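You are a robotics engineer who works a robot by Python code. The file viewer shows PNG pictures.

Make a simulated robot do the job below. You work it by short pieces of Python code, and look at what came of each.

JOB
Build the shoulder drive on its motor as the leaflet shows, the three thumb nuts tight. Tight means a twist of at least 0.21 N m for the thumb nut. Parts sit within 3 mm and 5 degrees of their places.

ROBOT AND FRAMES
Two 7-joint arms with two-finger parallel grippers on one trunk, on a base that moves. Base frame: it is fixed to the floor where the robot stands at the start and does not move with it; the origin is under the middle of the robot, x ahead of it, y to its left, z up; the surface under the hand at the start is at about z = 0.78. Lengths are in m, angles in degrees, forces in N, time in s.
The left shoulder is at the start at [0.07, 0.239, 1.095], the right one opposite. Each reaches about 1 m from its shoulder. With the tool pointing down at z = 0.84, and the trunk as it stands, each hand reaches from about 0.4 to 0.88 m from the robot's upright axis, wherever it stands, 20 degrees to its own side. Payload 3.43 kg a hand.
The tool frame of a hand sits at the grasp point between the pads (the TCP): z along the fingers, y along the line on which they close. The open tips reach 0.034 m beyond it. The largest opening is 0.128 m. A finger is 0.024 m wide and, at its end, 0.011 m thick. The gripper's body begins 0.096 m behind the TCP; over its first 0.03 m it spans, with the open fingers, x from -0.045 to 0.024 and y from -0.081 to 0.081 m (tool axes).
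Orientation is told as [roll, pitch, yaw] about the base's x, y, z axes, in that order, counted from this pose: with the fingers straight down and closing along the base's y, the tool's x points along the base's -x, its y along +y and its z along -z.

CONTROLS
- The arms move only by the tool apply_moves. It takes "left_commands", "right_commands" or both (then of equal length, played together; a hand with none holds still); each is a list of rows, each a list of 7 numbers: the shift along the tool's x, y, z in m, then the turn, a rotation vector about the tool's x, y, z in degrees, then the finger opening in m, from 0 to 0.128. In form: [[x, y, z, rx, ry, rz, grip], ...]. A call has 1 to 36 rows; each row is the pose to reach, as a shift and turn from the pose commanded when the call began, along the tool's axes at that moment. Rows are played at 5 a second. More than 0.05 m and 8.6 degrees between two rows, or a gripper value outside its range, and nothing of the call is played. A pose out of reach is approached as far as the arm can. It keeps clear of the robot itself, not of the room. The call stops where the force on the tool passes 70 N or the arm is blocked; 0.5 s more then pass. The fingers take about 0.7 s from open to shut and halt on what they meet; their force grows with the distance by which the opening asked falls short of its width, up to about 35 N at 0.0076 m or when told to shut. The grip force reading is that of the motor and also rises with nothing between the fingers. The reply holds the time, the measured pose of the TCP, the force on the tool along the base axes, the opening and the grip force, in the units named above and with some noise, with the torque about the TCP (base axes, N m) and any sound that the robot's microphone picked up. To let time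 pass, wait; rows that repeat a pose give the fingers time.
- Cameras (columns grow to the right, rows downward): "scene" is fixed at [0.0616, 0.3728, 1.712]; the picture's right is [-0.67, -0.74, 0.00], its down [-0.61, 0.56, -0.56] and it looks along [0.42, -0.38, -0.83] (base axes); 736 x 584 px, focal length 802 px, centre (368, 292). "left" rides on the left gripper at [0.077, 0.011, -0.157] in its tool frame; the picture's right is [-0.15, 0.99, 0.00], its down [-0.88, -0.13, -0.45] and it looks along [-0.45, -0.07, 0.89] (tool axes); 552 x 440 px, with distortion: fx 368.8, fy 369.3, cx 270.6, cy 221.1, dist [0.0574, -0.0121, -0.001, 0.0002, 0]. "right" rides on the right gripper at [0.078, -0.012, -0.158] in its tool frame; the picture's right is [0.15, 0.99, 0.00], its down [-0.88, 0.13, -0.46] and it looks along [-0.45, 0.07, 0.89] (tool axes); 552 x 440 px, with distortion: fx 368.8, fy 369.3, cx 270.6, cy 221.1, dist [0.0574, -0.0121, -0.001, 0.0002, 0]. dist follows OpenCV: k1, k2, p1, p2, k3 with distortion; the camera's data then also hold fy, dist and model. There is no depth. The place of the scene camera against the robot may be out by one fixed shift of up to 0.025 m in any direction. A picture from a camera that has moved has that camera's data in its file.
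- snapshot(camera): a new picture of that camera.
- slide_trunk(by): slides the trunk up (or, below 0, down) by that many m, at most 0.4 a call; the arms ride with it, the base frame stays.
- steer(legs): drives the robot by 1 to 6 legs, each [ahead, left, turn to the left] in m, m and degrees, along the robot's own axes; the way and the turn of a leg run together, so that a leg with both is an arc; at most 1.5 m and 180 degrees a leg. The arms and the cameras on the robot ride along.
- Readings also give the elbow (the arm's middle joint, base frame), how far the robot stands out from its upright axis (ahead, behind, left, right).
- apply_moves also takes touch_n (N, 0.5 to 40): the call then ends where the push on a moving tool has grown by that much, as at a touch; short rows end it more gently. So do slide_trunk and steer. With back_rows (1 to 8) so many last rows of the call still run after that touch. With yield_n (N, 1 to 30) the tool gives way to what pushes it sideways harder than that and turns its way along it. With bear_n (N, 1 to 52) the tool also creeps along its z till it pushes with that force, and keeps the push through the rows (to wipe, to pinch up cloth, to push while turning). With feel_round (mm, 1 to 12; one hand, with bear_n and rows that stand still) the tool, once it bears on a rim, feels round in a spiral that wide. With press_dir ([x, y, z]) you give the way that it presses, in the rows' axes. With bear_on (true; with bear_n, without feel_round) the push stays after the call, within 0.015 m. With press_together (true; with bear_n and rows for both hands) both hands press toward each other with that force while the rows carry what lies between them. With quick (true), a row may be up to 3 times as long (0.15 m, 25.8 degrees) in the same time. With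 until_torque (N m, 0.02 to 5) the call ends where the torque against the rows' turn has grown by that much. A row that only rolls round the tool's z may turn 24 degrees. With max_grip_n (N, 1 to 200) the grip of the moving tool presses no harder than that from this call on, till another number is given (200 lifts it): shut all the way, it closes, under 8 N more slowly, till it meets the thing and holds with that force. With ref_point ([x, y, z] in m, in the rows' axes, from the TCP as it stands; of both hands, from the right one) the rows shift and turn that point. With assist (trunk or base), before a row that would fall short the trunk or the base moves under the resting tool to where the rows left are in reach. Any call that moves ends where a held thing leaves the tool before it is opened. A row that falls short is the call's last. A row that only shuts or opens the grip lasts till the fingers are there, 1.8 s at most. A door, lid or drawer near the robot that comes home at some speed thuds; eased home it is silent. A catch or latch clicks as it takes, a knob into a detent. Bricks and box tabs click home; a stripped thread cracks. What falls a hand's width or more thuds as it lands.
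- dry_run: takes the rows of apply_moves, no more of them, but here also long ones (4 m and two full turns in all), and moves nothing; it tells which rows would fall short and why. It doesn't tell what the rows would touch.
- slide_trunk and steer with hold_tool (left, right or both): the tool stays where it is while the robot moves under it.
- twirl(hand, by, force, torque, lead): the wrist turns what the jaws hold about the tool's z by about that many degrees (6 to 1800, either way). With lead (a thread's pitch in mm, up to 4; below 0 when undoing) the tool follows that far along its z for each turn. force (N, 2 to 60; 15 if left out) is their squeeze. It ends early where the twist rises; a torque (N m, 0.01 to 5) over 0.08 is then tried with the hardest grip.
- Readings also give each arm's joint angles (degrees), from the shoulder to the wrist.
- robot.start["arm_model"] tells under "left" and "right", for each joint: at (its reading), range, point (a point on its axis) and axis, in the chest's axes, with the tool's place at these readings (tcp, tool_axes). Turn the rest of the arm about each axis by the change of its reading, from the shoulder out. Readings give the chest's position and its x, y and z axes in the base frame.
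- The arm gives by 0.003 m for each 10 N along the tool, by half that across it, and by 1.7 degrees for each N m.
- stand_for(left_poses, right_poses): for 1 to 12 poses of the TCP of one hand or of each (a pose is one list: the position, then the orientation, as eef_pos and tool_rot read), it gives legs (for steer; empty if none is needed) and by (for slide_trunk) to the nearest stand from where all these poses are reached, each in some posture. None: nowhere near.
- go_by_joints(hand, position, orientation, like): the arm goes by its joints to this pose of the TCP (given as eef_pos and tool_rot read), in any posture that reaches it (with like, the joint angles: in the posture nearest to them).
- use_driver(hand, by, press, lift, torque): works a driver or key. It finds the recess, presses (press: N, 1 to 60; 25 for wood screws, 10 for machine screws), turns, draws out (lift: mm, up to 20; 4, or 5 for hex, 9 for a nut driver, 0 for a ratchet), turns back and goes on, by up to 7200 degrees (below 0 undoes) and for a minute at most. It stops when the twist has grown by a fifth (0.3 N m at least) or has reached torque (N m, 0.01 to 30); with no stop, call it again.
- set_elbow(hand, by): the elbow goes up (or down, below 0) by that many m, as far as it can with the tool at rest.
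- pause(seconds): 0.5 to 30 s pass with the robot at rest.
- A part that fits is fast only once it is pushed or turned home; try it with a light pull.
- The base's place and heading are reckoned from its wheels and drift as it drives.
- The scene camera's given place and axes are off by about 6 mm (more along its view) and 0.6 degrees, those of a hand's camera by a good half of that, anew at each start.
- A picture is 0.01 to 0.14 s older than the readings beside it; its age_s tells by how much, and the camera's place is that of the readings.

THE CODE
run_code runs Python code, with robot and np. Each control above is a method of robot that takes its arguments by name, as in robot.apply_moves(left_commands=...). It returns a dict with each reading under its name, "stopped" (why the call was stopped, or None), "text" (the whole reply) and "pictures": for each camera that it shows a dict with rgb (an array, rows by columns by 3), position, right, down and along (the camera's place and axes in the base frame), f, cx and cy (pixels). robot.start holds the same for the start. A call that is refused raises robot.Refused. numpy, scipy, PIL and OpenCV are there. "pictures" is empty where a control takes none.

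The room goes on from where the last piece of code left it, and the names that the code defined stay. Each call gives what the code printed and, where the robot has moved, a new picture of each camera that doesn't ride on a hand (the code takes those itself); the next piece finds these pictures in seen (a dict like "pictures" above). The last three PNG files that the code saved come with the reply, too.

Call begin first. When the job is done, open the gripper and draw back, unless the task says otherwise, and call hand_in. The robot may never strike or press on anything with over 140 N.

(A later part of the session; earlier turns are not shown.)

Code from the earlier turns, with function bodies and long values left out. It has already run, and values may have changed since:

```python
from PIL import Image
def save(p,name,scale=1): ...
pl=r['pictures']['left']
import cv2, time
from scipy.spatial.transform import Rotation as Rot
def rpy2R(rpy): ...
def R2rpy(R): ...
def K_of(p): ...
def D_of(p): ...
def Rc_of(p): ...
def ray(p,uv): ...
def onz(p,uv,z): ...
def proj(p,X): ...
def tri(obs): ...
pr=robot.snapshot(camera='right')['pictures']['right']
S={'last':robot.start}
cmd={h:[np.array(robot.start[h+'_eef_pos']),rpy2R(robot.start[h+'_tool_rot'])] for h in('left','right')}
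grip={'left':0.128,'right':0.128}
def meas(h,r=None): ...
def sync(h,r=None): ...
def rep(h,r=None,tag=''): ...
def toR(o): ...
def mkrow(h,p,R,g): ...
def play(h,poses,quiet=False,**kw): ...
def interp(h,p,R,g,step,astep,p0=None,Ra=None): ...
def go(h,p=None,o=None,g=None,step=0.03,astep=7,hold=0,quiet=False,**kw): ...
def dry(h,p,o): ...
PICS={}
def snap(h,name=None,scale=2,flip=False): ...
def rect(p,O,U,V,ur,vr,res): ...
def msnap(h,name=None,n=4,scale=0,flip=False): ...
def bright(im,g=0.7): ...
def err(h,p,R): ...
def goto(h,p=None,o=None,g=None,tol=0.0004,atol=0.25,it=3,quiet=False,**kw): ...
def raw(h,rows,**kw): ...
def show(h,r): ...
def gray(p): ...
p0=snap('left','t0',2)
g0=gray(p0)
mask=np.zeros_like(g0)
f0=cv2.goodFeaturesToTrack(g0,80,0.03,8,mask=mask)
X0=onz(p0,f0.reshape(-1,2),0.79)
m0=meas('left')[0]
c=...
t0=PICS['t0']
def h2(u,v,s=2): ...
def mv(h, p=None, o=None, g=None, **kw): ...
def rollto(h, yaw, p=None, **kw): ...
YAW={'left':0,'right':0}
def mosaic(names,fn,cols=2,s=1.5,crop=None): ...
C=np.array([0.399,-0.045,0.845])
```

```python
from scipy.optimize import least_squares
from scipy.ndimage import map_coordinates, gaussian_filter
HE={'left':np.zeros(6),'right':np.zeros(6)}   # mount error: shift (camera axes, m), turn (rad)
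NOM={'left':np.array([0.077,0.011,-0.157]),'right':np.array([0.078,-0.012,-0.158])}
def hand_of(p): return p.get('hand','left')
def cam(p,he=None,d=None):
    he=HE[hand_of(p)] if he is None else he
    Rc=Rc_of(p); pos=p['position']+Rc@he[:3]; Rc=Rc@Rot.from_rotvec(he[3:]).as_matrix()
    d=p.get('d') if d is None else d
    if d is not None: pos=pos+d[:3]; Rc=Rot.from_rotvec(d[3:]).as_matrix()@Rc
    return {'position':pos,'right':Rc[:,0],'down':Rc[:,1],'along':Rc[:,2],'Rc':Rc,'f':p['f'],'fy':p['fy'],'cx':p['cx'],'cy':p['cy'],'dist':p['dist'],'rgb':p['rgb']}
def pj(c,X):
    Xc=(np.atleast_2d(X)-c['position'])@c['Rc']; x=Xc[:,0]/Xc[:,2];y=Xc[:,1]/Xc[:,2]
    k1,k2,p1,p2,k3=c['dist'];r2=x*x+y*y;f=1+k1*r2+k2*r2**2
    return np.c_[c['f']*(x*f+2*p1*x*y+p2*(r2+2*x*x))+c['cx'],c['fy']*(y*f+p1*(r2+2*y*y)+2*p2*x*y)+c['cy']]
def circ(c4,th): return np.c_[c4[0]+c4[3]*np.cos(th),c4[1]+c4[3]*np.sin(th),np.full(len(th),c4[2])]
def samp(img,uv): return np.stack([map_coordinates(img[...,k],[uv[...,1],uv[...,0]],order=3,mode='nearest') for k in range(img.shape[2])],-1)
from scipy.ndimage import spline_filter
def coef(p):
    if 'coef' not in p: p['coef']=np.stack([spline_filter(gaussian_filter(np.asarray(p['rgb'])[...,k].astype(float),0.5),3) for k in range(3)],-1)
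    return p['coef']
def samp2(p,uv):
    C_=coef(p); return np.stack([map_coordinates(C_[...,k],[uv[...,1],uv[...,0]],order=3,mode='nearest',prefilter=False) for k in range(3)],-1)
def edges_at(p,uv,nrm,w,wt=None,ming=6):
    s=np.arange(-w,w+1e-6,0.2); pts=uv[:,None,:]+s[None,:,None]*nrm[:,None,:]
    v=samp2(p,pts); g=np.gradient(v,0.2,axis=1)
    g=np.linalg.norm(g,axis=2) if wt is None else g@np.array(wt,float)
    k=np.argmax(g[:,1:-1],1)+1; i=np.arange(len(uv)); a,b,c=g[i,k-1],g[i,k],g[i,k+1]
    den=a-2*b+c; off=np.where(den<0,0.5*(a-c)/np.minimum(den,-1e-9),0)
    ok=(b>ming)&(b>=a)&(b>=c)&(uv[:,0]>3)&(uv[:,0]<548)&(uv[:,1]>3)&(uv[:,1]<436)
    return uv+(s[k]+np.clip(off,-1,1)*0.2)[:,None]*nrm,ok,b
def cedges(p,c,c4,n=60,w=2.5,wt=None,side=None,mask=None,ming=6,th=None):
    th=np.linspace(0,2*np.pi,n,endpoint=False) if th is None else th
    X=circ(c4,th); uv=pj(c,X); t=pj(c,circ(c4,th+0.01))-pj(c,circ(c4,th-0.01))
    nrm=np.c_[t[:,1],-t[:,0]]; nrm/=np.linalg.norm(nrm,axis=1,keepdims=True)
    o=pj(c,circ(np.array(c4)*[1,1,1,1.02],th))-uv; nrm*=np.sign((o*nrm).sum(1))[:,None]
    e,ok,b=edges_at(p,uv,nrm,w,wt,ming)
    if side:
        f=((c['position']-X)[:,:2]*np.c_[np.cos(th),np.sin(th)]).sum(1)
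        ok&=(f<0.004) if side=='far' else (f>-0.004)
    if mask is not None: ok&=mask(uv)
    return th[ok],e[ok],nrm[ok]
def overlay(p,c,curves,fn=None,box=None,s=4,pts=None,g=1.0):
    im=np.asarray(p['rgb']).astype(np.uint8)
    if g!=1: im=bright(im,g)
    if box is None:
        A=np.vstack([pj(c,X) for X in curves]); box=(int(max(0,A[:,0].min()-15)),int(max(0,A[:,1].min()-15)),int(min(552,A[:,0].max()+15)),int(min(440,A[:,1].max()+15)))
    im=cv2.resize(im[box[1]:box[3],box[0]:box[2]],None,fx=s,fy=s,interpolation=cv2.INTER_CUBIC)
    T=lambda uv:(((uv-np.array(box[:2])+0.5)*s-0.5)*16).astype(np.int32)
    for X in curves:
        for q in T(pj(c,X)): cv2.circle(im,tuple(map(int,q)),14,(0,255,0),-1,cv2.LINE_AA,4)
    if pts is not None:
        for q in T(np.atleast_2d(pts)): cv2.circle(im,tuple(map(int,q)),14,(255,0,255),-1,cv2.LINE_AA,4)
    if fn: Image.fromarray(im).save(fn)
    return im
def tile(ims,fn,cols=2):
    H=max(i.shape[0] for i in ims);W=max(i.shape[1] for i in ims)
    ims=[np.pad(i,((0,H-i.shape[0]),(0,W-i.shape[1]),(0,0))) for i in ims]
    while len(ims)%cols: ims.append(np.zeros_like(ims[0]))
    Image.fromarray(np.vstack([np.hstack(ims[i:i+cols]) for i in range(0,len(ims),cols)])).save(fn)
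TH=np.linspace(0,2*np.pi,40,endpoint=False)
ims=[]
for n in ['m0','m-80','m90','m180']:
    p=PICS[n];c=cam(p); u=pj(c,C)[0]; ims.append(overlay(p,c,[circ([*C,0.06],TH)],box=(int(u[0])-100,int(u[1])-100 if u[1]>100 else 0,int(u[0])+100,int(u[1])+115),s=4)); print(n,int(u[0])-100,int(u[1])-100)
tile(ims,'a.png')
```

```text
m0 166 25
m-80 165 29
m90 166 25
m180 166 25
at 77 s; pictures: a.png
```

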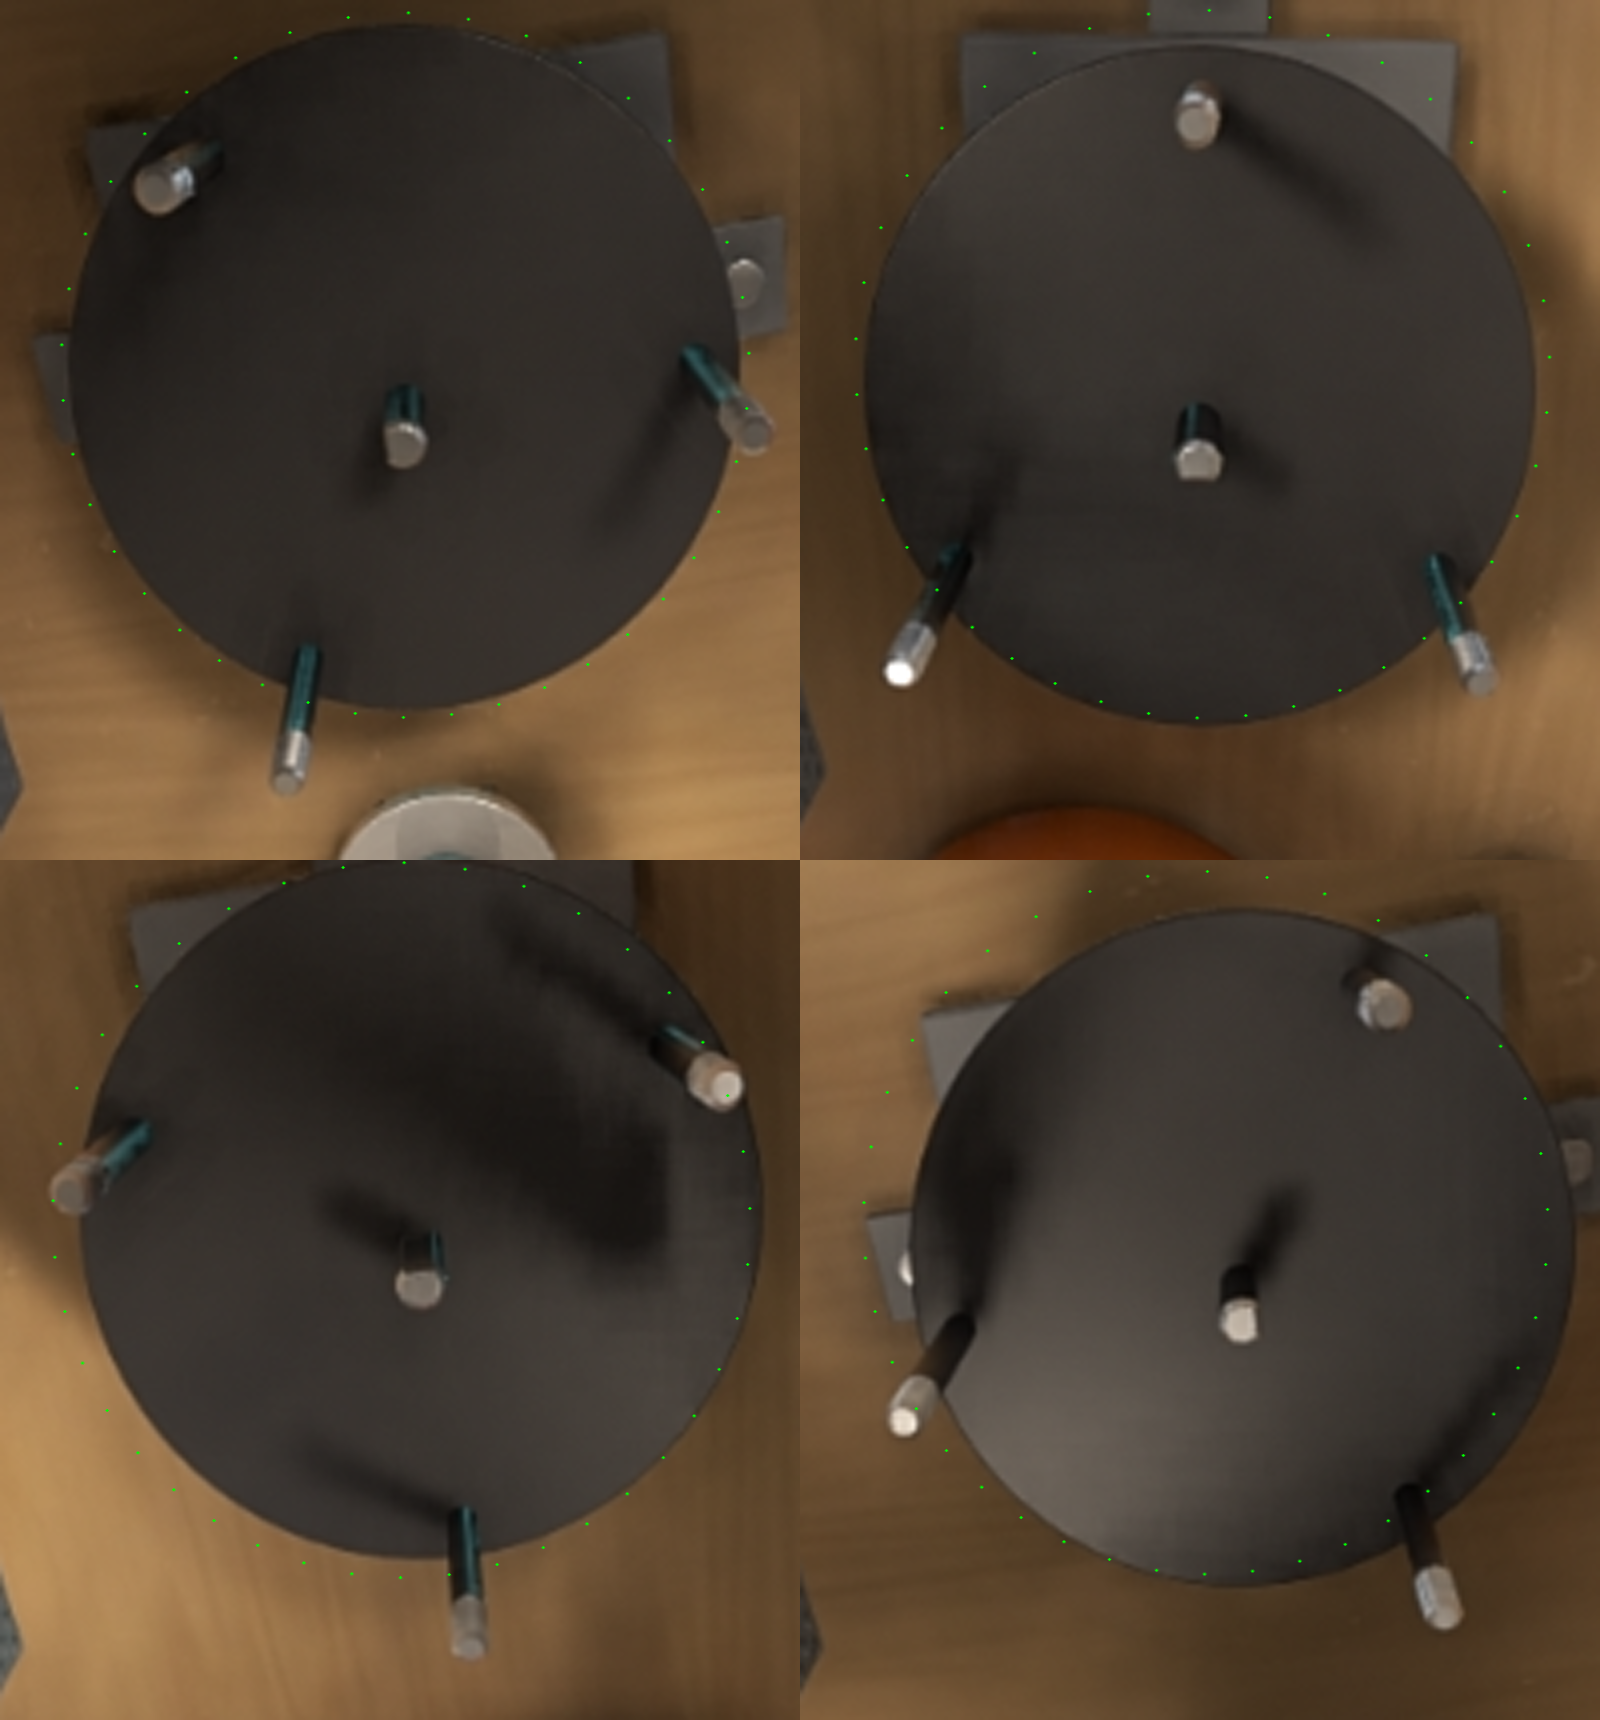

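```python
def q4(o,u,v,ox=0,oy=0,s=4): return (o[0]+(u-ox+0.5)/s-0.5,o[1]+(v-oy+0.5)/s-0.5)
def q15(u,v): return (((u%828)+0.5)/1.5-0.5,((v%495)+0.5)/1.5-0.5)
PT={'m0':{'near':q4((166,25),157,187),'left':q4((166,25),754,434),'far':q4((166,25),287,781),'shaft':q4((166,25),405,446),'cA':q15(163,198),'cB':q15(5,54),'out':q15(419,397),'bcam':q15(312,419),'tab':q15(528,143)},
'm-80':{'left':q4((165,29),1196,124,800),'near':q4((165,29),899,672,800),'far':q4((165,29),1480,682,800),'shaft':q4((165,29),1199,462,800),'cA':q15(1214,390),'cB':q15(1104,450),'out':q15(1482,215),'spacer':q15(1343,391),'tab':q15(1229,31)},
'm90':{'far':q4((166,25),70,1194,0,860),'near':q4((166,25),726,1087,0,860),'left':q4((166,25),469,1645,0,860),'shaft':q4((166,25),419,1288,0,860),'out':q15(146,686)},
'm180':{'far':q4((166,25),1388,1007,800,860),'left':q4((166,25),904,1421,800,860),'near':q4((166,25),1445,1615,800,860),'shaft':q4((166,25),1240,1323,800,860),'cA':q15(1491,647),'cB':q15(1573,768)},
't0':{'near':h2(131,63),'left':h2(393,171),'far':h2(231,319),'shaft':h2(279,182),'out':h2(364,429),'spacer':h2(125,351),'cA':h2(48,189),'tab':h2(476,133)}}
del PT['m0']['bcam']
def BA(names,PT,P0,circs,fitHE=('left',),rounds=3,ws=(4,2,1.5),sp=0.001,sr=0.15,verbose=True):
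    # P0: dict of points; circs: dict name->dict(c=[x,y,z,r],views=[..],side=,wt=,fix=(idx))
    pk=list(P0); ck=list(circs); hk=list(fitHE)
    x=np.r_[np.concatenate([HE[h] for h in hk]) if hk else [],np.concatenate([PICS[n].get('d',np.zeros(6)) for n in names]),np.concatenate([P0[k] for k in pk]) if pk else [],np.concatenate([circs[k]['c'] for k in ck]) if ck else []]
    def un(x):
        i=0;he=dict(HE)
        for h in hk: he[h]=x[i:i+6];i+=6
        ds={}
        for n in names: ds[n]=x[i:i+6];i+=6
        P={}
        for k in pk: P[k]=x[i:i+3];i+=3
        Cc={}
        for k in ck: Cc[k]=x[i:i+4];i+=4
        return he,ds,P,Cc
    for it in range(rounds):
        he,ds,P,Cc=un(x); E=[]
        if it>0 or not pk:
          for k in ck:
            for n in circs[k].get('views',names):
                p=PICS[n];c=cam(p,he[hand_of(p)],ds[n])
                th,e,nr=cedges(p,c,Cc[k],circs[k].get('n',60),ws[min(it-(1 if pk else 0),len(ws)-1)],circs[k].get('wt'),circs[k].get('side'),circs[k].get('mask'))
                if len(th): E.append((k,n,th,e,nr))
        def res(x,parts=False):
            he,ds,P,Cc=un(x); cs={n:cam(PICS[n],he[hand_of(PICS[n])],ds[n]) for n in names}
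            a=[((pj(cs[n],P[k])[0]-np.array(uv))/0.3) for n in names for k,uv in PT.get(n,{}).items() if k in P]
            b=[((pj(cs[n],circ(Cc[k],th))-e)*nr).sum(1)/0.3 for k,n,th,e,nr in E]
            a=np.concatenate(a) if a else np.zeros(0); b=np.concatenate(b) if b else np.zeros(0)
            if parts: return a*0.3,b*0.3
            rb=lambda r:np.sign(r)*np.sqrt(2*np.log1p(r*r/2))
            pr_=[np.r_[ds[n][:3]/sp,ds[n][3:]/np.radians(sr)] for n in names]+[np.r_[he[h][:3]/0.003,he[h][3:]/np.radians(0.4)] for h in hk]
            pr_+=[(Cc[k]-np.array(circs[k]['c']))/np.array(circs[k].get('sig',[0.02]*4)) for k in ck]
            return np.r_[a if it==0 else rb(a),rb(b),np.concatenate(pr_)]
        x=least_squares(res,x,x_scale=0.001,max_nfev=30).x
    he,ds,P,Cc=un(x); a,b=res(x,True)
    for h in hk: HE[h]=he[h].copy()
    for n in names: PICS[n]['d']=ds[n].copy()
    if verbose:
        print('rms pts',np.sqrt(np.mean(a**2)) if len(a) else 0,'edge mad',np.median(abs(b)) if len(b) else 0,len(b))
        for h in hk: print('HE',h,he[h][:3]*1000,np.degrees(he[h][3:]))
        for n in names: print(' ',n,np.round(ds[n][:3]*1000,1),np.round(np.degrees(ds[n][3:]),2))
        for k in pk: print(k,P[k])
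        for k in ck: print(k,np.round(Cc[k],5))
    return P,Cc
names=list(PT)
P0={k:tri([(PICS[n],PT[n][k]) for n in names if k in PT[n]])[0] for k in ['near','left','far','shaft','cA','cB','out','spacer','tab']}
P,Cc=BA(names,PT,P0,{},rounds=1)
cen=(P['near']+P['left']+P['far'])/3
P,Cc=BA(names,PT,P,{'disc':dict(c=[cen[0],cen[1],cen[2]-0.052,0.058],views=['m0','m-80','m90','m180'],n=90)},rounds=4)
cen=(P['near']+P['left']+P['far'])/3
for k in['near','left','far']: d=P[k]-cen; print(k,np.hypot(d[0],d[1]),np.degrees(np.arctan2(d[1],d[0])))
```

```text
rms pts 0.2819382463325535 edge mad 0 0
HE left [-1.3172 -2.5548 -1.1701] [-0.2367 -0.2267 -0.0756]
  m0 [ 0.2  0.3 -0.3] [-0.24  0.14 -0.02]
  m-80 [ 0.4 -0.5  0.4] [-0.03 -0.07 -0.03]
  m90 [-0.9 -0.   0.1] [ 0.15 -0.05  0.09]
  m180 [ 0.7  0.9 -1.1] [-0.07 -0.03 -0.07]
  t0 [-0.3 -0.7  0.9] [ 0.12 -0.01  0.02]
near [ 0.3525 -0.0738  0.8965]
left [0.3966 0.0034 0.896 ]
far [ 0.4416 -0.0732  0.8955]
shaft [ 0.3971 -0.0475  0.8701]
cA [ 0.3914 -0.1762  0.8088]
cB [ 0.3174 -0.225   0.8089]
out [ 0.5268 -0.0571  0.824 ]
spacer [ 0.4747 -0.1796  0.8003]
tab [0.3963 0.0231 0.7798]
rms pts 0.5126812169488758 edge mad 0.09153502395342386 340
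HE left [-1.3217 -2.5801 -1.2049] [-0.2807 -0.222  -0.0249]
  m0 [-0.2 -0.2  0.3] [-0.03  0.05  0.04]
  m-80 [ 0.4 -0.3  0.1] [-0.04 -0.08  0.01]
  m90 [-0.5  0.6 -0.1] [ 0.03 -0.01  0.04]
  m180 [ 0.7  0.3 -0.9] [ 0.14 -0.03 -0.07]
  t0 [-0.3 -0.4  0.5] [ 0.07 -0.03 -0.02]
near [ 0.3527 -0.0735  0.8969]
left [0.3968 0.0036 0.8962]
far [ 0.4415 -0.073   0.8965]
shaft [ 0.3973 -0.0472  0.8703]
cA [ 0.3915 -0.175   0.8104]
cB [ 0.3179 -0.2234  0.8102]
out [ 0.5253 -0.0559  0.8278]
spacer [ 0.4755 -0.1814  0.7976]
tab [0.3965 0.0238 0.7823]
disc [ 0.3969 -0.0476  0.844   0.0589]
near 0.05132874639047541 -149.7326391482569
left 0.051231493986655004 90.23580940478905
far 0.05125573197753687 -29.65425185131064
at 77 s; pictures: none, as the robot has not moved
```

```python
mv('left',[0.40,-0.02,1.0])
rollto('left',0,[0.50,0.16,0.93])
mv('left',[0.545,0.15,0.88]); msnap('left','p0')
mv('left',[0.545,0.26,0.88]); msnap('left','p1')
rollto('left',-70,[0.54,0.20,0.89]); msnap('left','p2')
mv('left',[0.56,0.29,0.92])
rollto('left',-80,[0.68,0.275,0.88]); msnap('left','p3'); print(S['last']['left_joint angles'])
mosaic(['p0','p1','p2','p3'],'a.png',crop=(0,0,552,330))
```

```text
l t 78.0 pos [0.4007, -0.0219, 0.9985] rot [0.0, 0.5, 179.9] F [-0.3, 0.0, 0.6] M [0.02, 0.03, 0.0] op 0.1278 gf 0.1 | stop: None
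 l t 83.8 pos [0.4987, 0.1605, 0.9321] rot [0.2, 0.3, -0.1] F [0.3, 0.6, 0.1] M [0.0, 0.04, -0.03] op 0.1278 gf 0.1 | stop: None
 l t 85.1 pos [0.5455, 0.1498, 0.8805] rot [0.4, 0.1, 0.0] F [-0.2, -0.1, -0.8] M [0.03, 0.03, 0.01] op 0.1278 gf 0.1 | stop: None
 l t 87.3 pos [0.5469, 0.2608, 0.8787] rot [0.3, 0.0, 0.0] F [-0.1, -0.1, -0.4] M [0.01, -0.01, 0.02] op 0.1278 gf 0.1 | stop: None
 l t 90.3 pos [0.5386, 0.1983, 0.8911] rot [0.0, -0.3, -69.8] F [0.0, 0.0, -0.1] M [0.01, 0.0, -0.04] op 0.1278 gf 0.1 | stop: None
 l t 90.8 pos [0.5384, 0.1982, 0.8911] rot [0.0, -0.3, -69.8] F [-0.3, -0.5, -0.3] M [-0.03, -0.02, -0.01] op 0.1278 gf 0.0 | stop: None
  !! off by 0.0986 clock: 90.8
left_eef_pos: [0.5384, 0.1982, 0.8911]
left_tool_rot: [0.0, -0.3, -69.8]
left_wrist_force: [-0.3, -0.5, -0.3]
left_moment: [-0.03, -0.02, -0.01]
left_opening: 0.1278
left_grip_force: 0.0
left_joint angles: [105.6, 27.1, -142.4, 110.6, -91.9, 43.0, -172.0]
left_elbow: [0.4525, 0.414, 1.37
 l t 91.5 pos [0.5413, 0.2004, 0.8907] rot [0.6, -0.4, -69.7] F [-0.2, -0.7, 0.3] M [0.01, -0.04, 0.01] op 0.1278 gf 0.0 | stop: None
  !! off by 0.1579 clock: 91.5
left_eef_pos: [0.5413, 0.2004, 0.8907]
left_tool_rot: [0.6, -0.4, -69.7]
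left_wrist_force: [-0.2, -0.7, 0.3]
left_moment: [0.01, -0.04, 0.01]
left_opening: 0.1278
left_grip_force: 0.0
left_joint angles: [107.6, 24.6, -146.6, 110.8, -91.4, 38.8, -170.9]
left_elbow: [0.4551, 0.4026, 1.3896
[107.6, 24.6, -146.6, 110.8, -91.4, 38.8, -170.9]
at 91 s; pictures: scene, a.png
```

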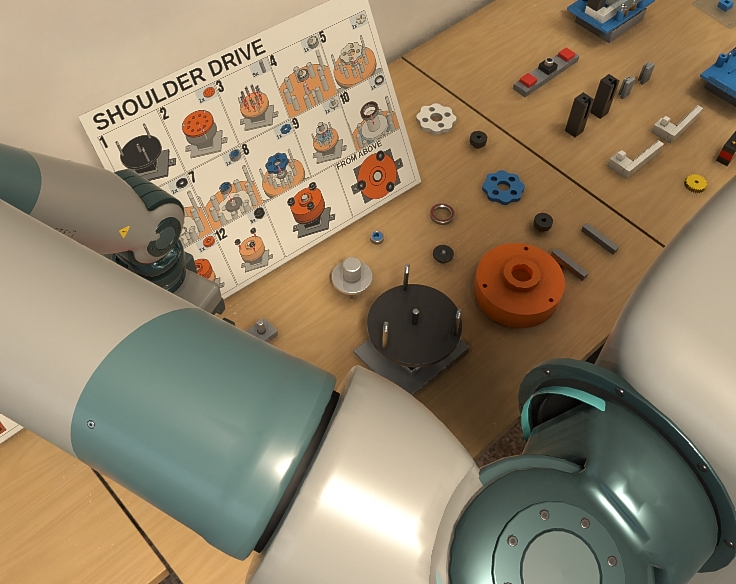

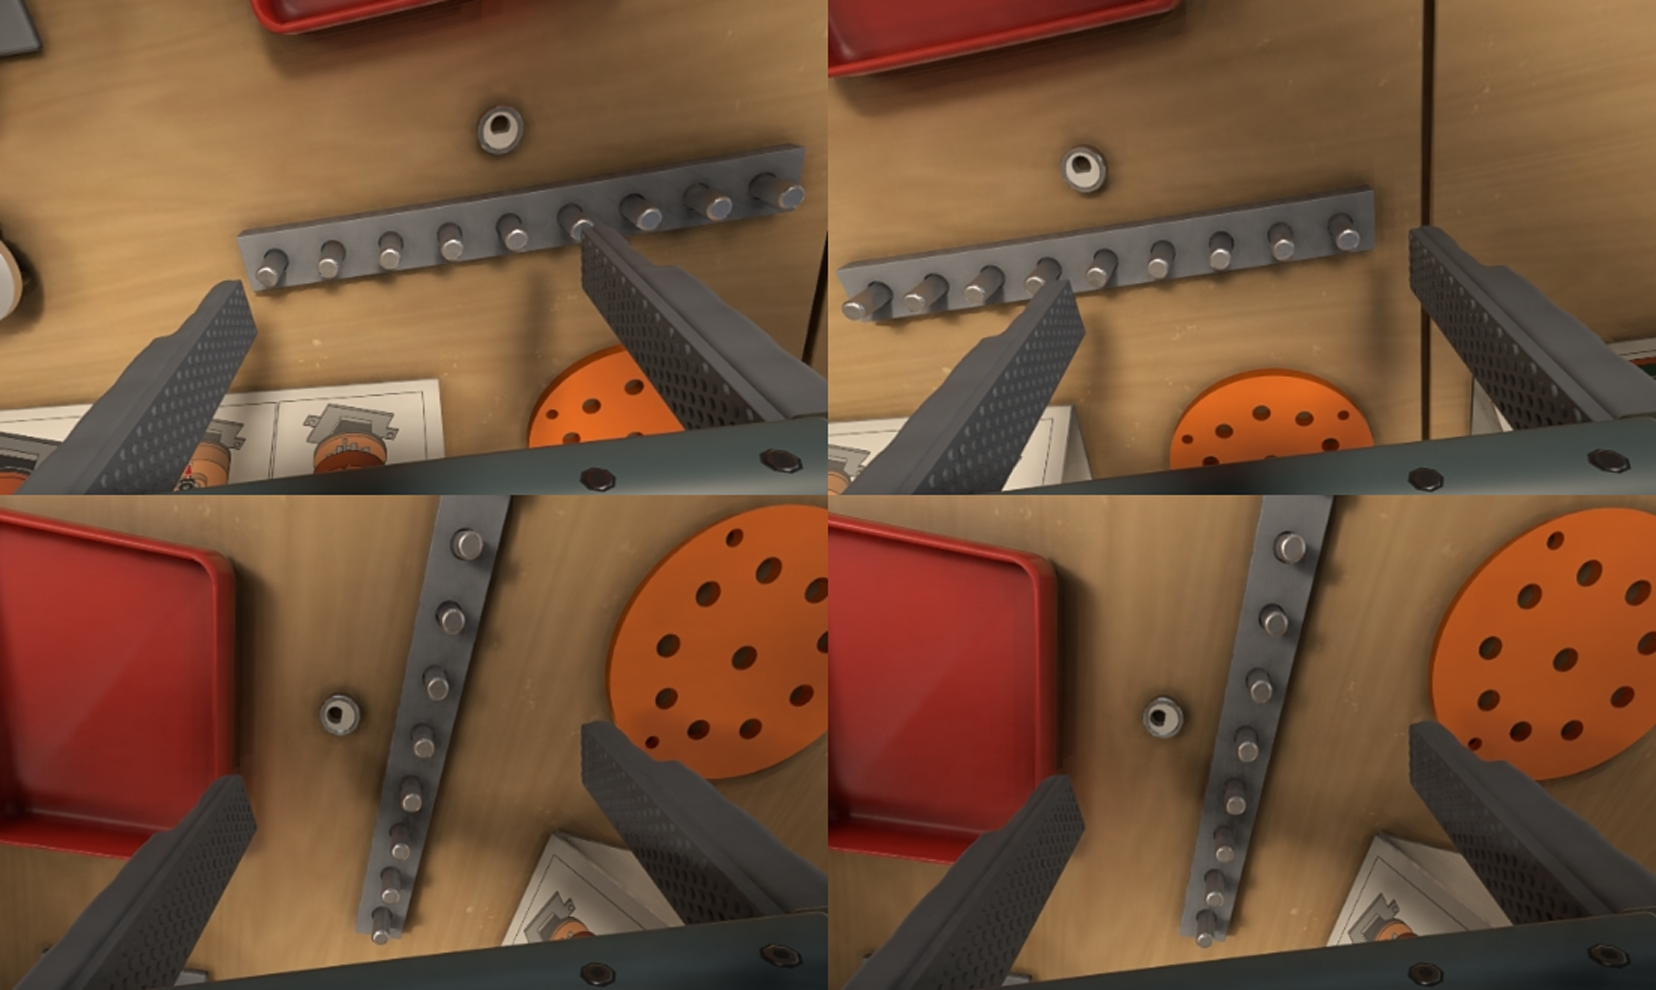

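```python
print(S['last']['text'])
class Halt(Exception): pass
def go(h,p=None,o=None,g=None,step=0.03,astep=7,hold=0,quiet=False,soft=False,**kw):
    p=cmd[h][0].copy() if p is None else np.array(p,float)
    R=cmd[h][1] if o is None else toR(o)
    g=grip[h] if g is None else g
    poses=interp(h,p,R,g,step,astep); poses+= [poses[-1]]*hold
    while poses:
        r=play(h,poses[:36],quiet=True,**kw); poses=poses[36:]
        if r['stopped']: break
    if not quiet: rep(h,r)
    e,a=err(h,p,R)
    if not soft and not any(k in kw for k in('bear_n','touch_n','yield_n','until_torque')):
        if r['stopped'] or np.linalg.norm(e)>0.012 or np.linalg.norm(a)>3:
            sync(h); print(r['text']); raise Halt('off by %s %s'%(e,a))
    return r
def yaw_of(h):
    y=R2rpy(meas(h)[1])[2]; return y+360*np.round((YAW[h]-y)/360)
YAW['left']=-70
rollto('left',0,[0.54,0.20,0.93]); print(S['last']['left_joint angles'],S['last']['left_elbow'])
```

```text
clock: 91.5
left_eef_pos: [0.5413, 0.2004, 0.8907]
left_tool_rot: [0.6, -0.4, -69.7]
left_wrist_force: [-0.2, -0.7, 0.3]
left_moment: [0.01, -0.04, 0.01]
left_opening: 0.1278
left_grip_force: 0.0
left_joint angles: [107.6, 24.6, -146.6, 110.8, -91.4, 38.8, -170.9]
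left_elbow: [0.4551, 0.4026, 1.3896]
left hand out of reach, approached as far as the arm can: row 1 (row 1: joint 3, 7 at its end (1 is at the shoulder); short by 0.025 m and 2.0 degrees)
right_eef_pos: [0.4554, -0.2563, 1.3292]
right_tool_rot: [0.1, 0.1, 0.0]
right_wrist_force: [-0.5, -0.2, 0.7]
right_moment: [-0.03, -0.04, 0.02]
right_opening: 0.1278
right_grip_force: 0.1
right_joint angles: [109.7, 48.3, -68.6, 116.0, -60.0, 114.9, -103.0]
right_elbow: [0.3545, -0.5362, 1.4133]
left joints allow a turn about the tool's z of: [0.0, -340.0]
trunk travel left (down, up): [-0.775, 0.165]
robot x, y, heading: [0.0009, 0.0019, 0.1]
stands out: [0.621, 0.299, 0.482, 0.619]
chest position: [0.0054, -0.0002, 1.2954]
chest axes: [[1.0, 0.0, -0.0041], [0.0, 1.0, 0.0005], [0.0041, -0.0005, 1.0]]
 l t 94.0 pos [0.5401, 0.1981, 0.9305] rot [0.3, 0.2, -0.1] F [0.2, -0.8, -1.2] M [-0.03, 0.02, 0.02] op 0.1278 gf 0.0 | stop: None
[98.6, 37.0, -122.2, 112.8, -94.3, 62.8, -105.3] [0.4284, 0.4751, 1.326]
at 94 s; pictures: scene
```

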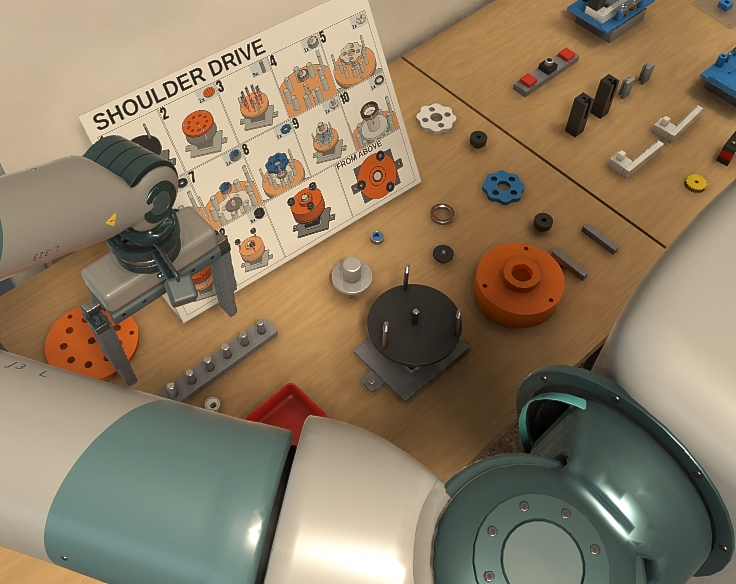

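```python
rollto('left',-35,[0.64,0.285,0.93]); msnap('left','p3',scale=2)
def D(**k): return {a:q15(*b) for a,b in k.items()}
PT['p0']=D(n9=(267,272),n8=(328,266),n7=(390,256),n6=(453,248),n5=(516,238),n3=(649,217),n2=(719,206),n1=(792,195),wcam=(501,130),lf=(438,380),s1=(552,414),b1=(592,406),b2=(634,387))
PT['p1']=D(n9=(853,308),n8=(915,299),n7=(976,291),n5=(1097,274),n4=(1159,266),n3=(1220,256),n2=(1282,247),n1=(1347,238),wcam=(1085,171),lf=(1070,405),s1=(1187,439),b1=(1224,431),b2=(1261,412),b3=(1304,418),s2=(1343,415),b4=(1330,444))
PT['p2']=D(n9=(379,936),n8=(390,894),n7=(400,849),n6=(411,802),n5=(423,748),n4=(437,688),n3=(453,621),n2=(470,546),wcam=(340,715),lf=(554,833),s1=(652,742),s2=(734,538),b1=(666,698),b2=(668,645),b3=(708,594),b4=(768,570))
PT['t0'].update({'n9':h2(630,411),'n8':h2(682,403),'n7':h2(733,396),'n3':h2(950,367),'n2':h2(1007,360),'n1':h2(1067,352),'wcam':h2(826,295),'lf':h2(750,497)})
names=list(PT); keys=sorted({k for n in PT for k in PT[n]})
P0={k:tri([(cam(PICS[n]),PT[n][k]) for n in names if k in PT[n]])[0] for k in keys}
P,Cc=BA(names,PT,P0,{'disc':dict(c=Cc['disc'],views=['m0','m-80','m90','m180'],n=90)},rounds=3,ws=(2,1.5))
```

```text
l t 95.7 pos [0.6411, 0.2824, 0.9288] rot [-0.2, -0.4, -35.3] F [-1.2, 0.1, -0.4] M [0.04, 0.02, 0.0] op 0.1278 gf 0.0 | stop: None
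rms pts 0.38620870866290014 edge mad 0.11150559331505708 344
HE left [-1.1142 -2.8884 -1.5571] [-0.1998 -0.2917  0.1936]
  m0 [-0.1 -0.3  0.4] [-0.08  0.03  0.01]
  m-80 [ 0.4 -0.6  0.1] [-0.09 -0.04  0.02]
  m90 [-0.7  0.7 -0. ] [ 0.01 -0.07  0.05]
  m180 [ 0.5  0.2 -1. ] [ 0.14  0.01 -0.08]
  t0 [ 0.4 -0.2  0. ] [-0.01 -0.1  -0.07]
  p0 [-0.5 -0.4 -0.2] [ 0.04  0.14 -0.  ]
  p1 [-0.1 -0.4 -0. ] [0.05 0.1  0.1 ]
  p2 [0.2 1.  0.7] [-0.01 -0.18 -0.06]
b1 [0.6595 0.2359 0.7781]
b2 [0.6506 0.2587 0.7771]
b3 [0.6587 0.2822 0.7765]
b4 [0.6795 0.2955 0.7765]
cA [ 0.3908 -0.1764  0.8078]
cB [ 0.3164 -0.225   0.8077]
far [ 0.4417 -0.0736  0.895 ]
left [0.3969 0.0036 0.895 ]
lf [0.6304 0.153  0.7756]
n1 [0.5467 0.3083 0.8038]
n2 [0.5468 0.2804 0.8028]
n3 [0.5472 0.2527 0.8016]
n4 [0.5474 0.2249 0.8023]
n5 [0.5474 0.1964 0.8015]
n6 [0.5473 0.1686 0.8027]
n7 [0.5475 0.1403 0.8004]
n8 [0.5475 0.1121 0.8007]
n9 [0.5469 0.0843 0.802 ]
near [ 0.3521 -0.0738  0.8954]
out [ 0.5283 -0.058   0.8204]
s1 [0.6621 0.2137 0.7777]
s2 [0.658  0.304  0.7791]
shaft [ 0.3972 -0.0475  0.8687]
spacer [ 0.4777 -0.1892  0.7858]
tab [0.3966 0.0238 0.781 ]
wcam [0.5058 0.1965 0.7768]
disc [ 0.3969 -0.0479  0.842   0.0593]
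at 96 s; pictures: scene, p3.png
```

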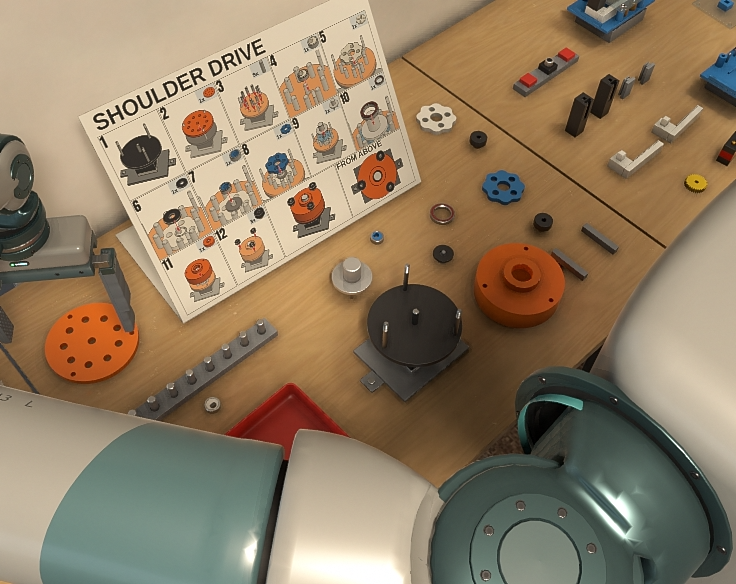

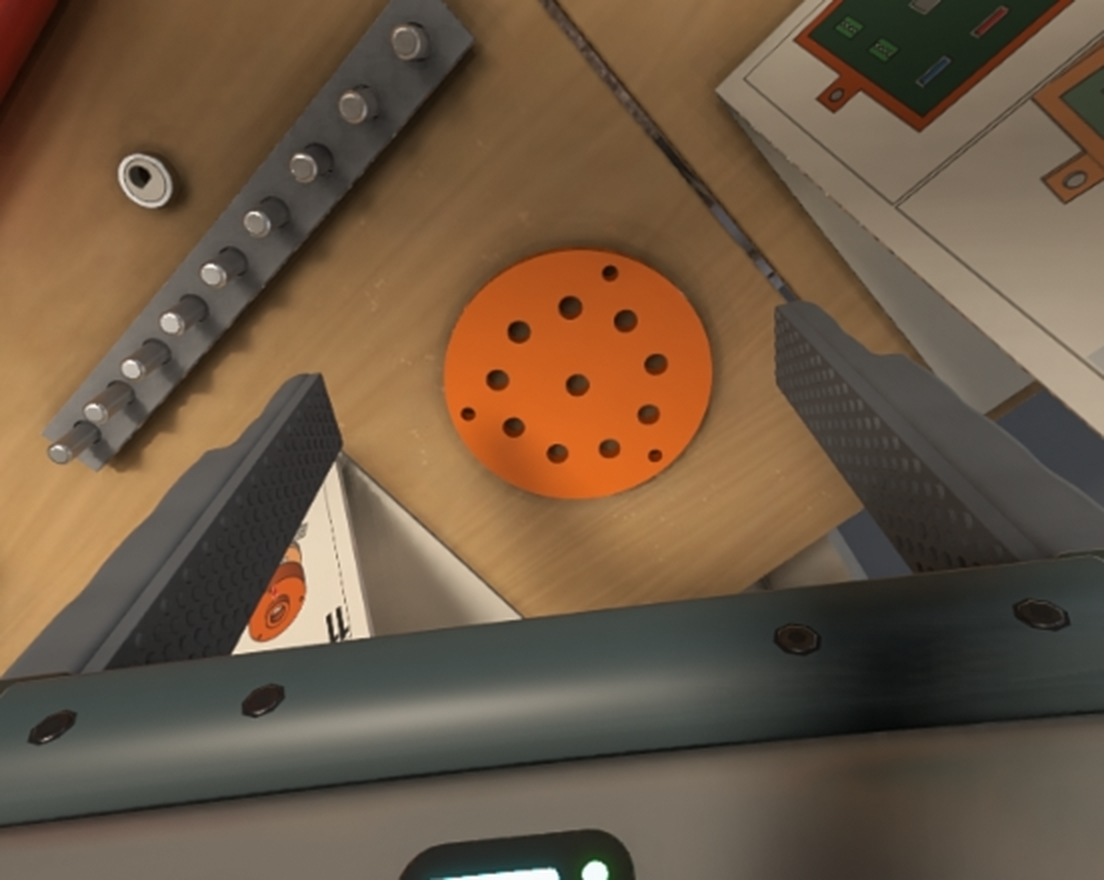

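```python
def plate_model(dm):
    ro,rp,rh,rs,rsh,rc=dm
    M=[(0,0,0,ro,60),(0,0,0,rc,16)]
    for k in range(9): a=np.radians(20+40*k); M.append((rp*np.cos(a),rp*np.sin(a),0,rh,16))
    for k in range(3): a=np.radians(120*k); M.append((rs*np.cos(a),rs*np.sin(a),0,rsh,12))
    return M
def place(M,q,th_list=None):
    # q: x,y,z,yaw(deg),tiltx,tilty(deg) -> function(i,th)->points
    R=Rot.from_rotvec(np.radians([q[4],q[5],0])).as_matrix()@Rot.from_euler('z',q[3],degrees=True).as_matrix()
    return lambda i,th,k=1.0: circ([M[i][0],M[i][1],M[i][2],M[i][3]*k],th)@R.T+np.array(q[:3])
def fitm(pics,Mf,q0,sig,dm0=None,dsig=None,ws=(4,2,1.2),wt=None,mask=None,verbose=True,ming=6,far=(),cams=None):
    # fit the pose q (and the measures dm) of a model of circles in one or more pictures
    cs=cams or [cam(p) for p in pics]; q0=np.array(q0,float); dm0=np.zeros(0) if dm0 is None else np.array(dm0,float)
    s=np.r_[sig,dsig if dsig is not None else np.full(len(dm0),1e-7)]; x0=np.r_[q0,dm0]; y=np.zeros(len(x0))
    getM=(lambda d:Mf(d)) if callable(Mf) else (lambda d:Mf)
    sc=np.r_[[1e-3]*3,[1.]*3,[1e-3]*len(dm0)]; sc=np.minimum(sc,s)
    for w in ws:
        x=x0+y*sc; M=getM(x[6:]); F=place(M,x[:6]); E=[]
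        for j,(p,c) in enumerate(zip(pics,cs)):
            for i,m in enumerate(M):
                th=np.linspace(0,2*np.pi,m[4],endpoint=False); X=F(i,th); uv=pj(c,X)
                t=pj(c,F(i,th+0.01))-pj(c,F(i,th-0.01)); nr=np.c_[t[:,1],-t[:,0]]; nr/=np.linalg.norm(nr,axis=1,keepdims=True)
                nr*=np.sign(((pj(c,F(i,th,1.02))-uv)*nr).sum(1))[:,None]
                wi=m[5] if len(m)>5 and m[5] is not None else wt
                e,ok,b=edges_at(p,uv,nr,w,wi,ming)
                side=m[6] if len(m)>6 else ('far' if i in far else None)
                if side:
                    o=F(i,th,1.02)-X; o/=np.linalg.norm(o,axis=1,keepdims=True); f=((c['position']-X)*o).sum(1)
                    ok&=(f<0.006) if side=='far' else (f>-0.006)
                if mask is not None: ok&=mask(uv,p)
                if ok.any(): E.append((j,i,th[ok],e[ok],nr[ok]))
        def res(y,parts=False):
            x=x0+y*sc; F=place(getM(x[6:]),x[:6])
            b=np.concatenate([((pj(cs[j],F(i,th))-e)*nr).sum(1) for j,i,th,e,nr in E])
            if parts: return b
            r=b/(0.15*max(w,1.5)); return np.r_[np.sign(r)*np.sqrt(2*np.log1p(r*r/2)),y*sc/s]
        y=least_squares(res,y,max_nfev=25,diff_step=None).x
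    x=x0+y*sc; b=res(y,True)
    if verbose: print('q',np.round(x[:3],5),np.round(x[3:6],2),'dm',np.round(x[6:]*1000,2),'mad %.2f n %d in %d'%(np.median(abs(b)),len(b),(abs(b)<0.5).sum()))
    fitm.E=E; fitm.b=b
    return x[:6],x[6:]
def curves(M,q,n=None):
    F=place(M,q); return [F(i,np.linspace(0,2*np.pi,n or m[4],endpoint=False)) for i,m in enumerate(M)]
p=PICS['p3'];c=cam(p)
cc=onz(c,h2(578,385),0.777); s2=onz(c,h2(610,273),0.777); a=np.degrees(np.arctan2(*(s2-cc)[1::-1])); print(cc,a,np.linalg.norm(s2-cc))
qP,dmP=fitm([p],plate_model,[*cc,a,0,0],[.01,.01,1e-5,5,1e-3,1e-3],[.059,.036,.0048,.0513,.0034,.0048],[.003]*6,far=(0,),ws=(3,2,1.2))
overlay(p,c,curves(plate_model(dmP),qP),'a.png',s=6)
# touch the table
rollto('left',0,[0.60,0.26,0.90])
mv('left',[0.60,0.26,0.825],g=0.04)
r=go('left',[0.60,0.26,0.795],step=0.002,touch_n=3)
print(r['text'])
r=robot.pause(seconds=0.5);S['last']=r;rep('left')
mv('left',[0.60,0.26,0.86],g=0.128)
```

```text
[0.6866 0.2606 0.777 ] 122.38717002227993 0.052192993803184574
q [0.6863 0.2603 0.777 ] [122.07  -0.     0.  ] dm [60.23 36.16  5.11 52.19  3.32  5.37] mad 0.05 n 236 in 236
 l t 97.2 pos [0.5982, 0.2612, 0.8983] rot [0.2, 0.0, 0.3] F [-0.1, 0.6, 0.0] M [-0.04, 0.01, -0.04] op 0.1278 gf 0.0 | stop: None
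 l t 98.5 pos [0.6013, 0.2606, 0.8252] rot [0.2, 0.1, 0.2] F [0.0, -0.9, 0.0] M [-0.01, 0.0, 0.06] op 0.0404 gf 0.0 | stop: None
 l t 100.8 pos [0.6005, 0.2626, 0.8148] rot [0.2, 0.0, 0.2] F [0.2, -0.6, -0.6] M [0.02, 0.04, 0.01] op 0.0404 gf 0.0 | stop: stopped in row 9 (left hand): the force on the tool changed by as much as was asked; the commanded pose now lies on the row's line, as far along as the tool got
clock: 100.8
left_eef_pos: [0.6005, 0.2626, 0.8148]
left_tool_rot: [0.2, 0.0, 0.2]
left_wrist_force: [0.2, -0.6, -0.6]
left_moment: [0.02, 0.04, 0.01]
left_opening: 0.0404
left_grip_force: 0.0
left_joint angles: [87.4, 36.7, -124.9, 93.1, -95.0, 53.9, -121.1]
left_elbow: [0.4291, 0.4731, 1.2517]
right_eef_pos: [0.4562, -0.2549, 1.3282]
right_tool_rot: [0.1, 0.1, 0.0]
right_wrist_force: [-0.7, 0.3, -0.6]
right_moment: [0.03, -0.02, -0.01]
right_opening: 0.1278
right_grip_force: 0.1
right_joint angles: [110.8, 48.1, -69.1, 115.2, -59.5, 115.1, -103.3]
right_elbow: [0.3532, -0.5388, 1.4083]
left joints allow a turn about the tool's z of: [50.0, -290.0]
trunk travel left (down, up): [-0.769, 0.171]
robot x, y, heading: [0.0009, 0.0019, 0.1]
stands out: [0.659, 0.299, 0.562, 0.617]
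chest position: [0.005, -0.0006, 1.2885]
chest axes: [[1.0, 0.0, -0.0042], [0.0, 1.0, 0.0001], [0.0042, -0.0001, 1.0]]
stopped in row 9 (left hand): the force on the tool changed by as much as was asked; the commanded pose now lies on the row's line, as far along as the tool got
 l t 101.3 pos [0.6003, 0.2625, 0.8148] rot [0.2, 0.1, 0.2] F [0.4, -0.7, -0.5] M [0.02, -0.01, -0.01] op 0.0404 gf 0.0 | stop: None
 l t 102.3 pos [0.5993, 0.2596, 0.8589] rot [0.2, 0.0, 0.3] F [-0.8, -0.2, 0.0] M [0.01, 0.05, -0.03] op 0.1278 gf 0.0 | stop: None
at 102 s; pictures: scene, a.png
```

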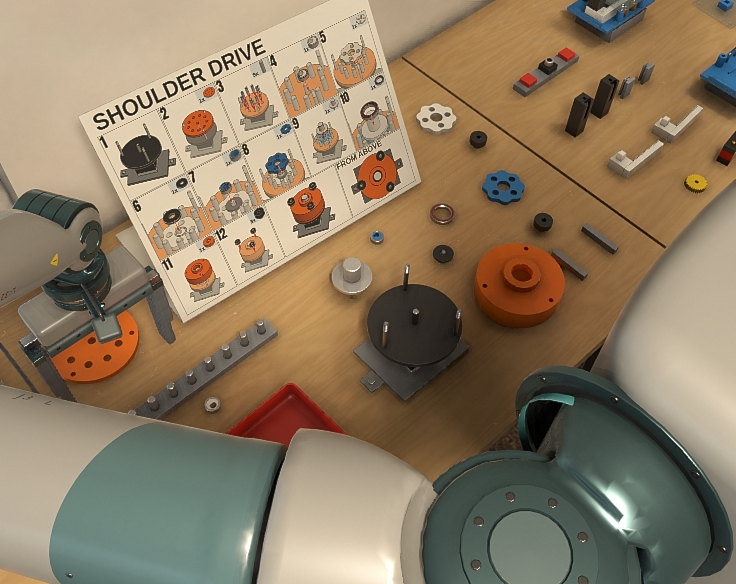

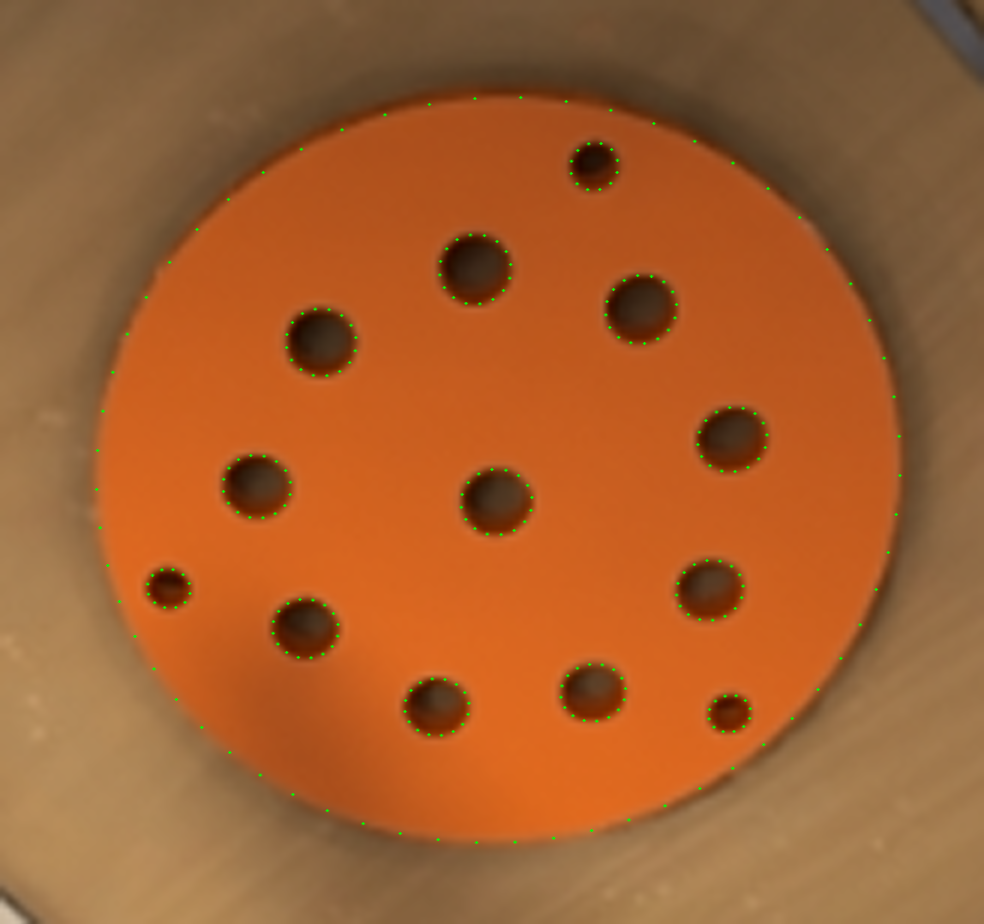

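```python
mv('left',[0.60,0.26,0.822],g=0.04)
r=raw('left',[[0,0,0,0,0,0,0.04]]*15,bear_n=4); print(r['text'][:330]); print(r['stopped'])
r=robot.pause(seconds=1);S['last']=r;rep('left'); print(r['left_mean force'])
p=msnap('left','touch',scale=2)
mv('left',[0.60,0.26,0.86],g=0.128)
p=msnap('left','fing')
def tcpcam(p,he=None):
    # nominal tool pose that belongs to the picture's camera data
    h=hand_of(p); Rc=Rc_of(p); R=Rc@RCT[h].T; return p['position']-R@TCT[h],R
RCT={};TCT={}
ll=[PICS[n] for n in PICS if 'tcp' in PICS[n] and hand_of(PICS[n])=='left']
RCT['left']=Rot.from_matrix([p['tcp'][1].T@Rc_of(p) for p in ll]).mean().as_matrix()
TCT['left']=np.mean([p['tcp'][1].T@(p['position']-p['tcp'][0]) for p in ll],0); print(RCT['left'].T,TCT['left'],len(ll))
t,R=tcpcam(p)
X=np.array([[sx*0.012,sy*0.0639,z] for sx in(-1,1) for sy in(-1,1) for z in (0.034,0.024,0.014,0.004)])@R.T+t
overlay(p,cam(p),[X],'a.png',box=(100,130,460,290),s=4)
```

```text
l t 103.2 pos [0.6006, 0.259, 0.8213] rot [0.3, 0.4, 0.2] F [0.2, -0.4, 0.0] M [0.01, 0.01, 0.0] op 0.0406 gf 0.1 | stop: None
clock: 106.4
left_eef_pos: [0.6007, 0.2593, 0.814]
left_tool_rot: [0.1, 0.4, 0.1]
left_wrist_force: [-2.6, 0.0, 5.4]
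left_mean force: [-1.31, 0.18, 2.61]
left_moment: [-0.13, 0.02, -0.11]
left_opening: 0.0406
left_grip_force: 0.1
left_joint angles: [86.7, 36.8, -123.7, 92.7, -95.0, 54.8, -121.5]
left_elbow: [0.4288, 0.4736, 1.25
None
 l t 107.4 pos [0.6007, 0.2593, 0.814] rot [0.1, 0.4, 0.1] F [-3.8, 0.9, 5.0] M [-0.1, 0.01, -0.08] op 0.0401 gf 0.1 | stop: None
[-3.23, 1.1, 5.8]
 l t 108.5 pos [0.5995, 0.2593, 0.8579] rot [0.4, 0.1, 0.3] F [0.5, 0.3, -0.5] M [0.02, 0.02, -0.05] op 0.1277 gf 0.1 | stop: None
[[-0.1465  0.9892 -0.0002]
 [-0.8807 -0.1305 -0.4553]
 [-0.4504 -0.0665  0.8903]] [ 0.0772  0.0122 -0.1563] 17
at 109 s; pictures: scene, touch.png, a.png
```

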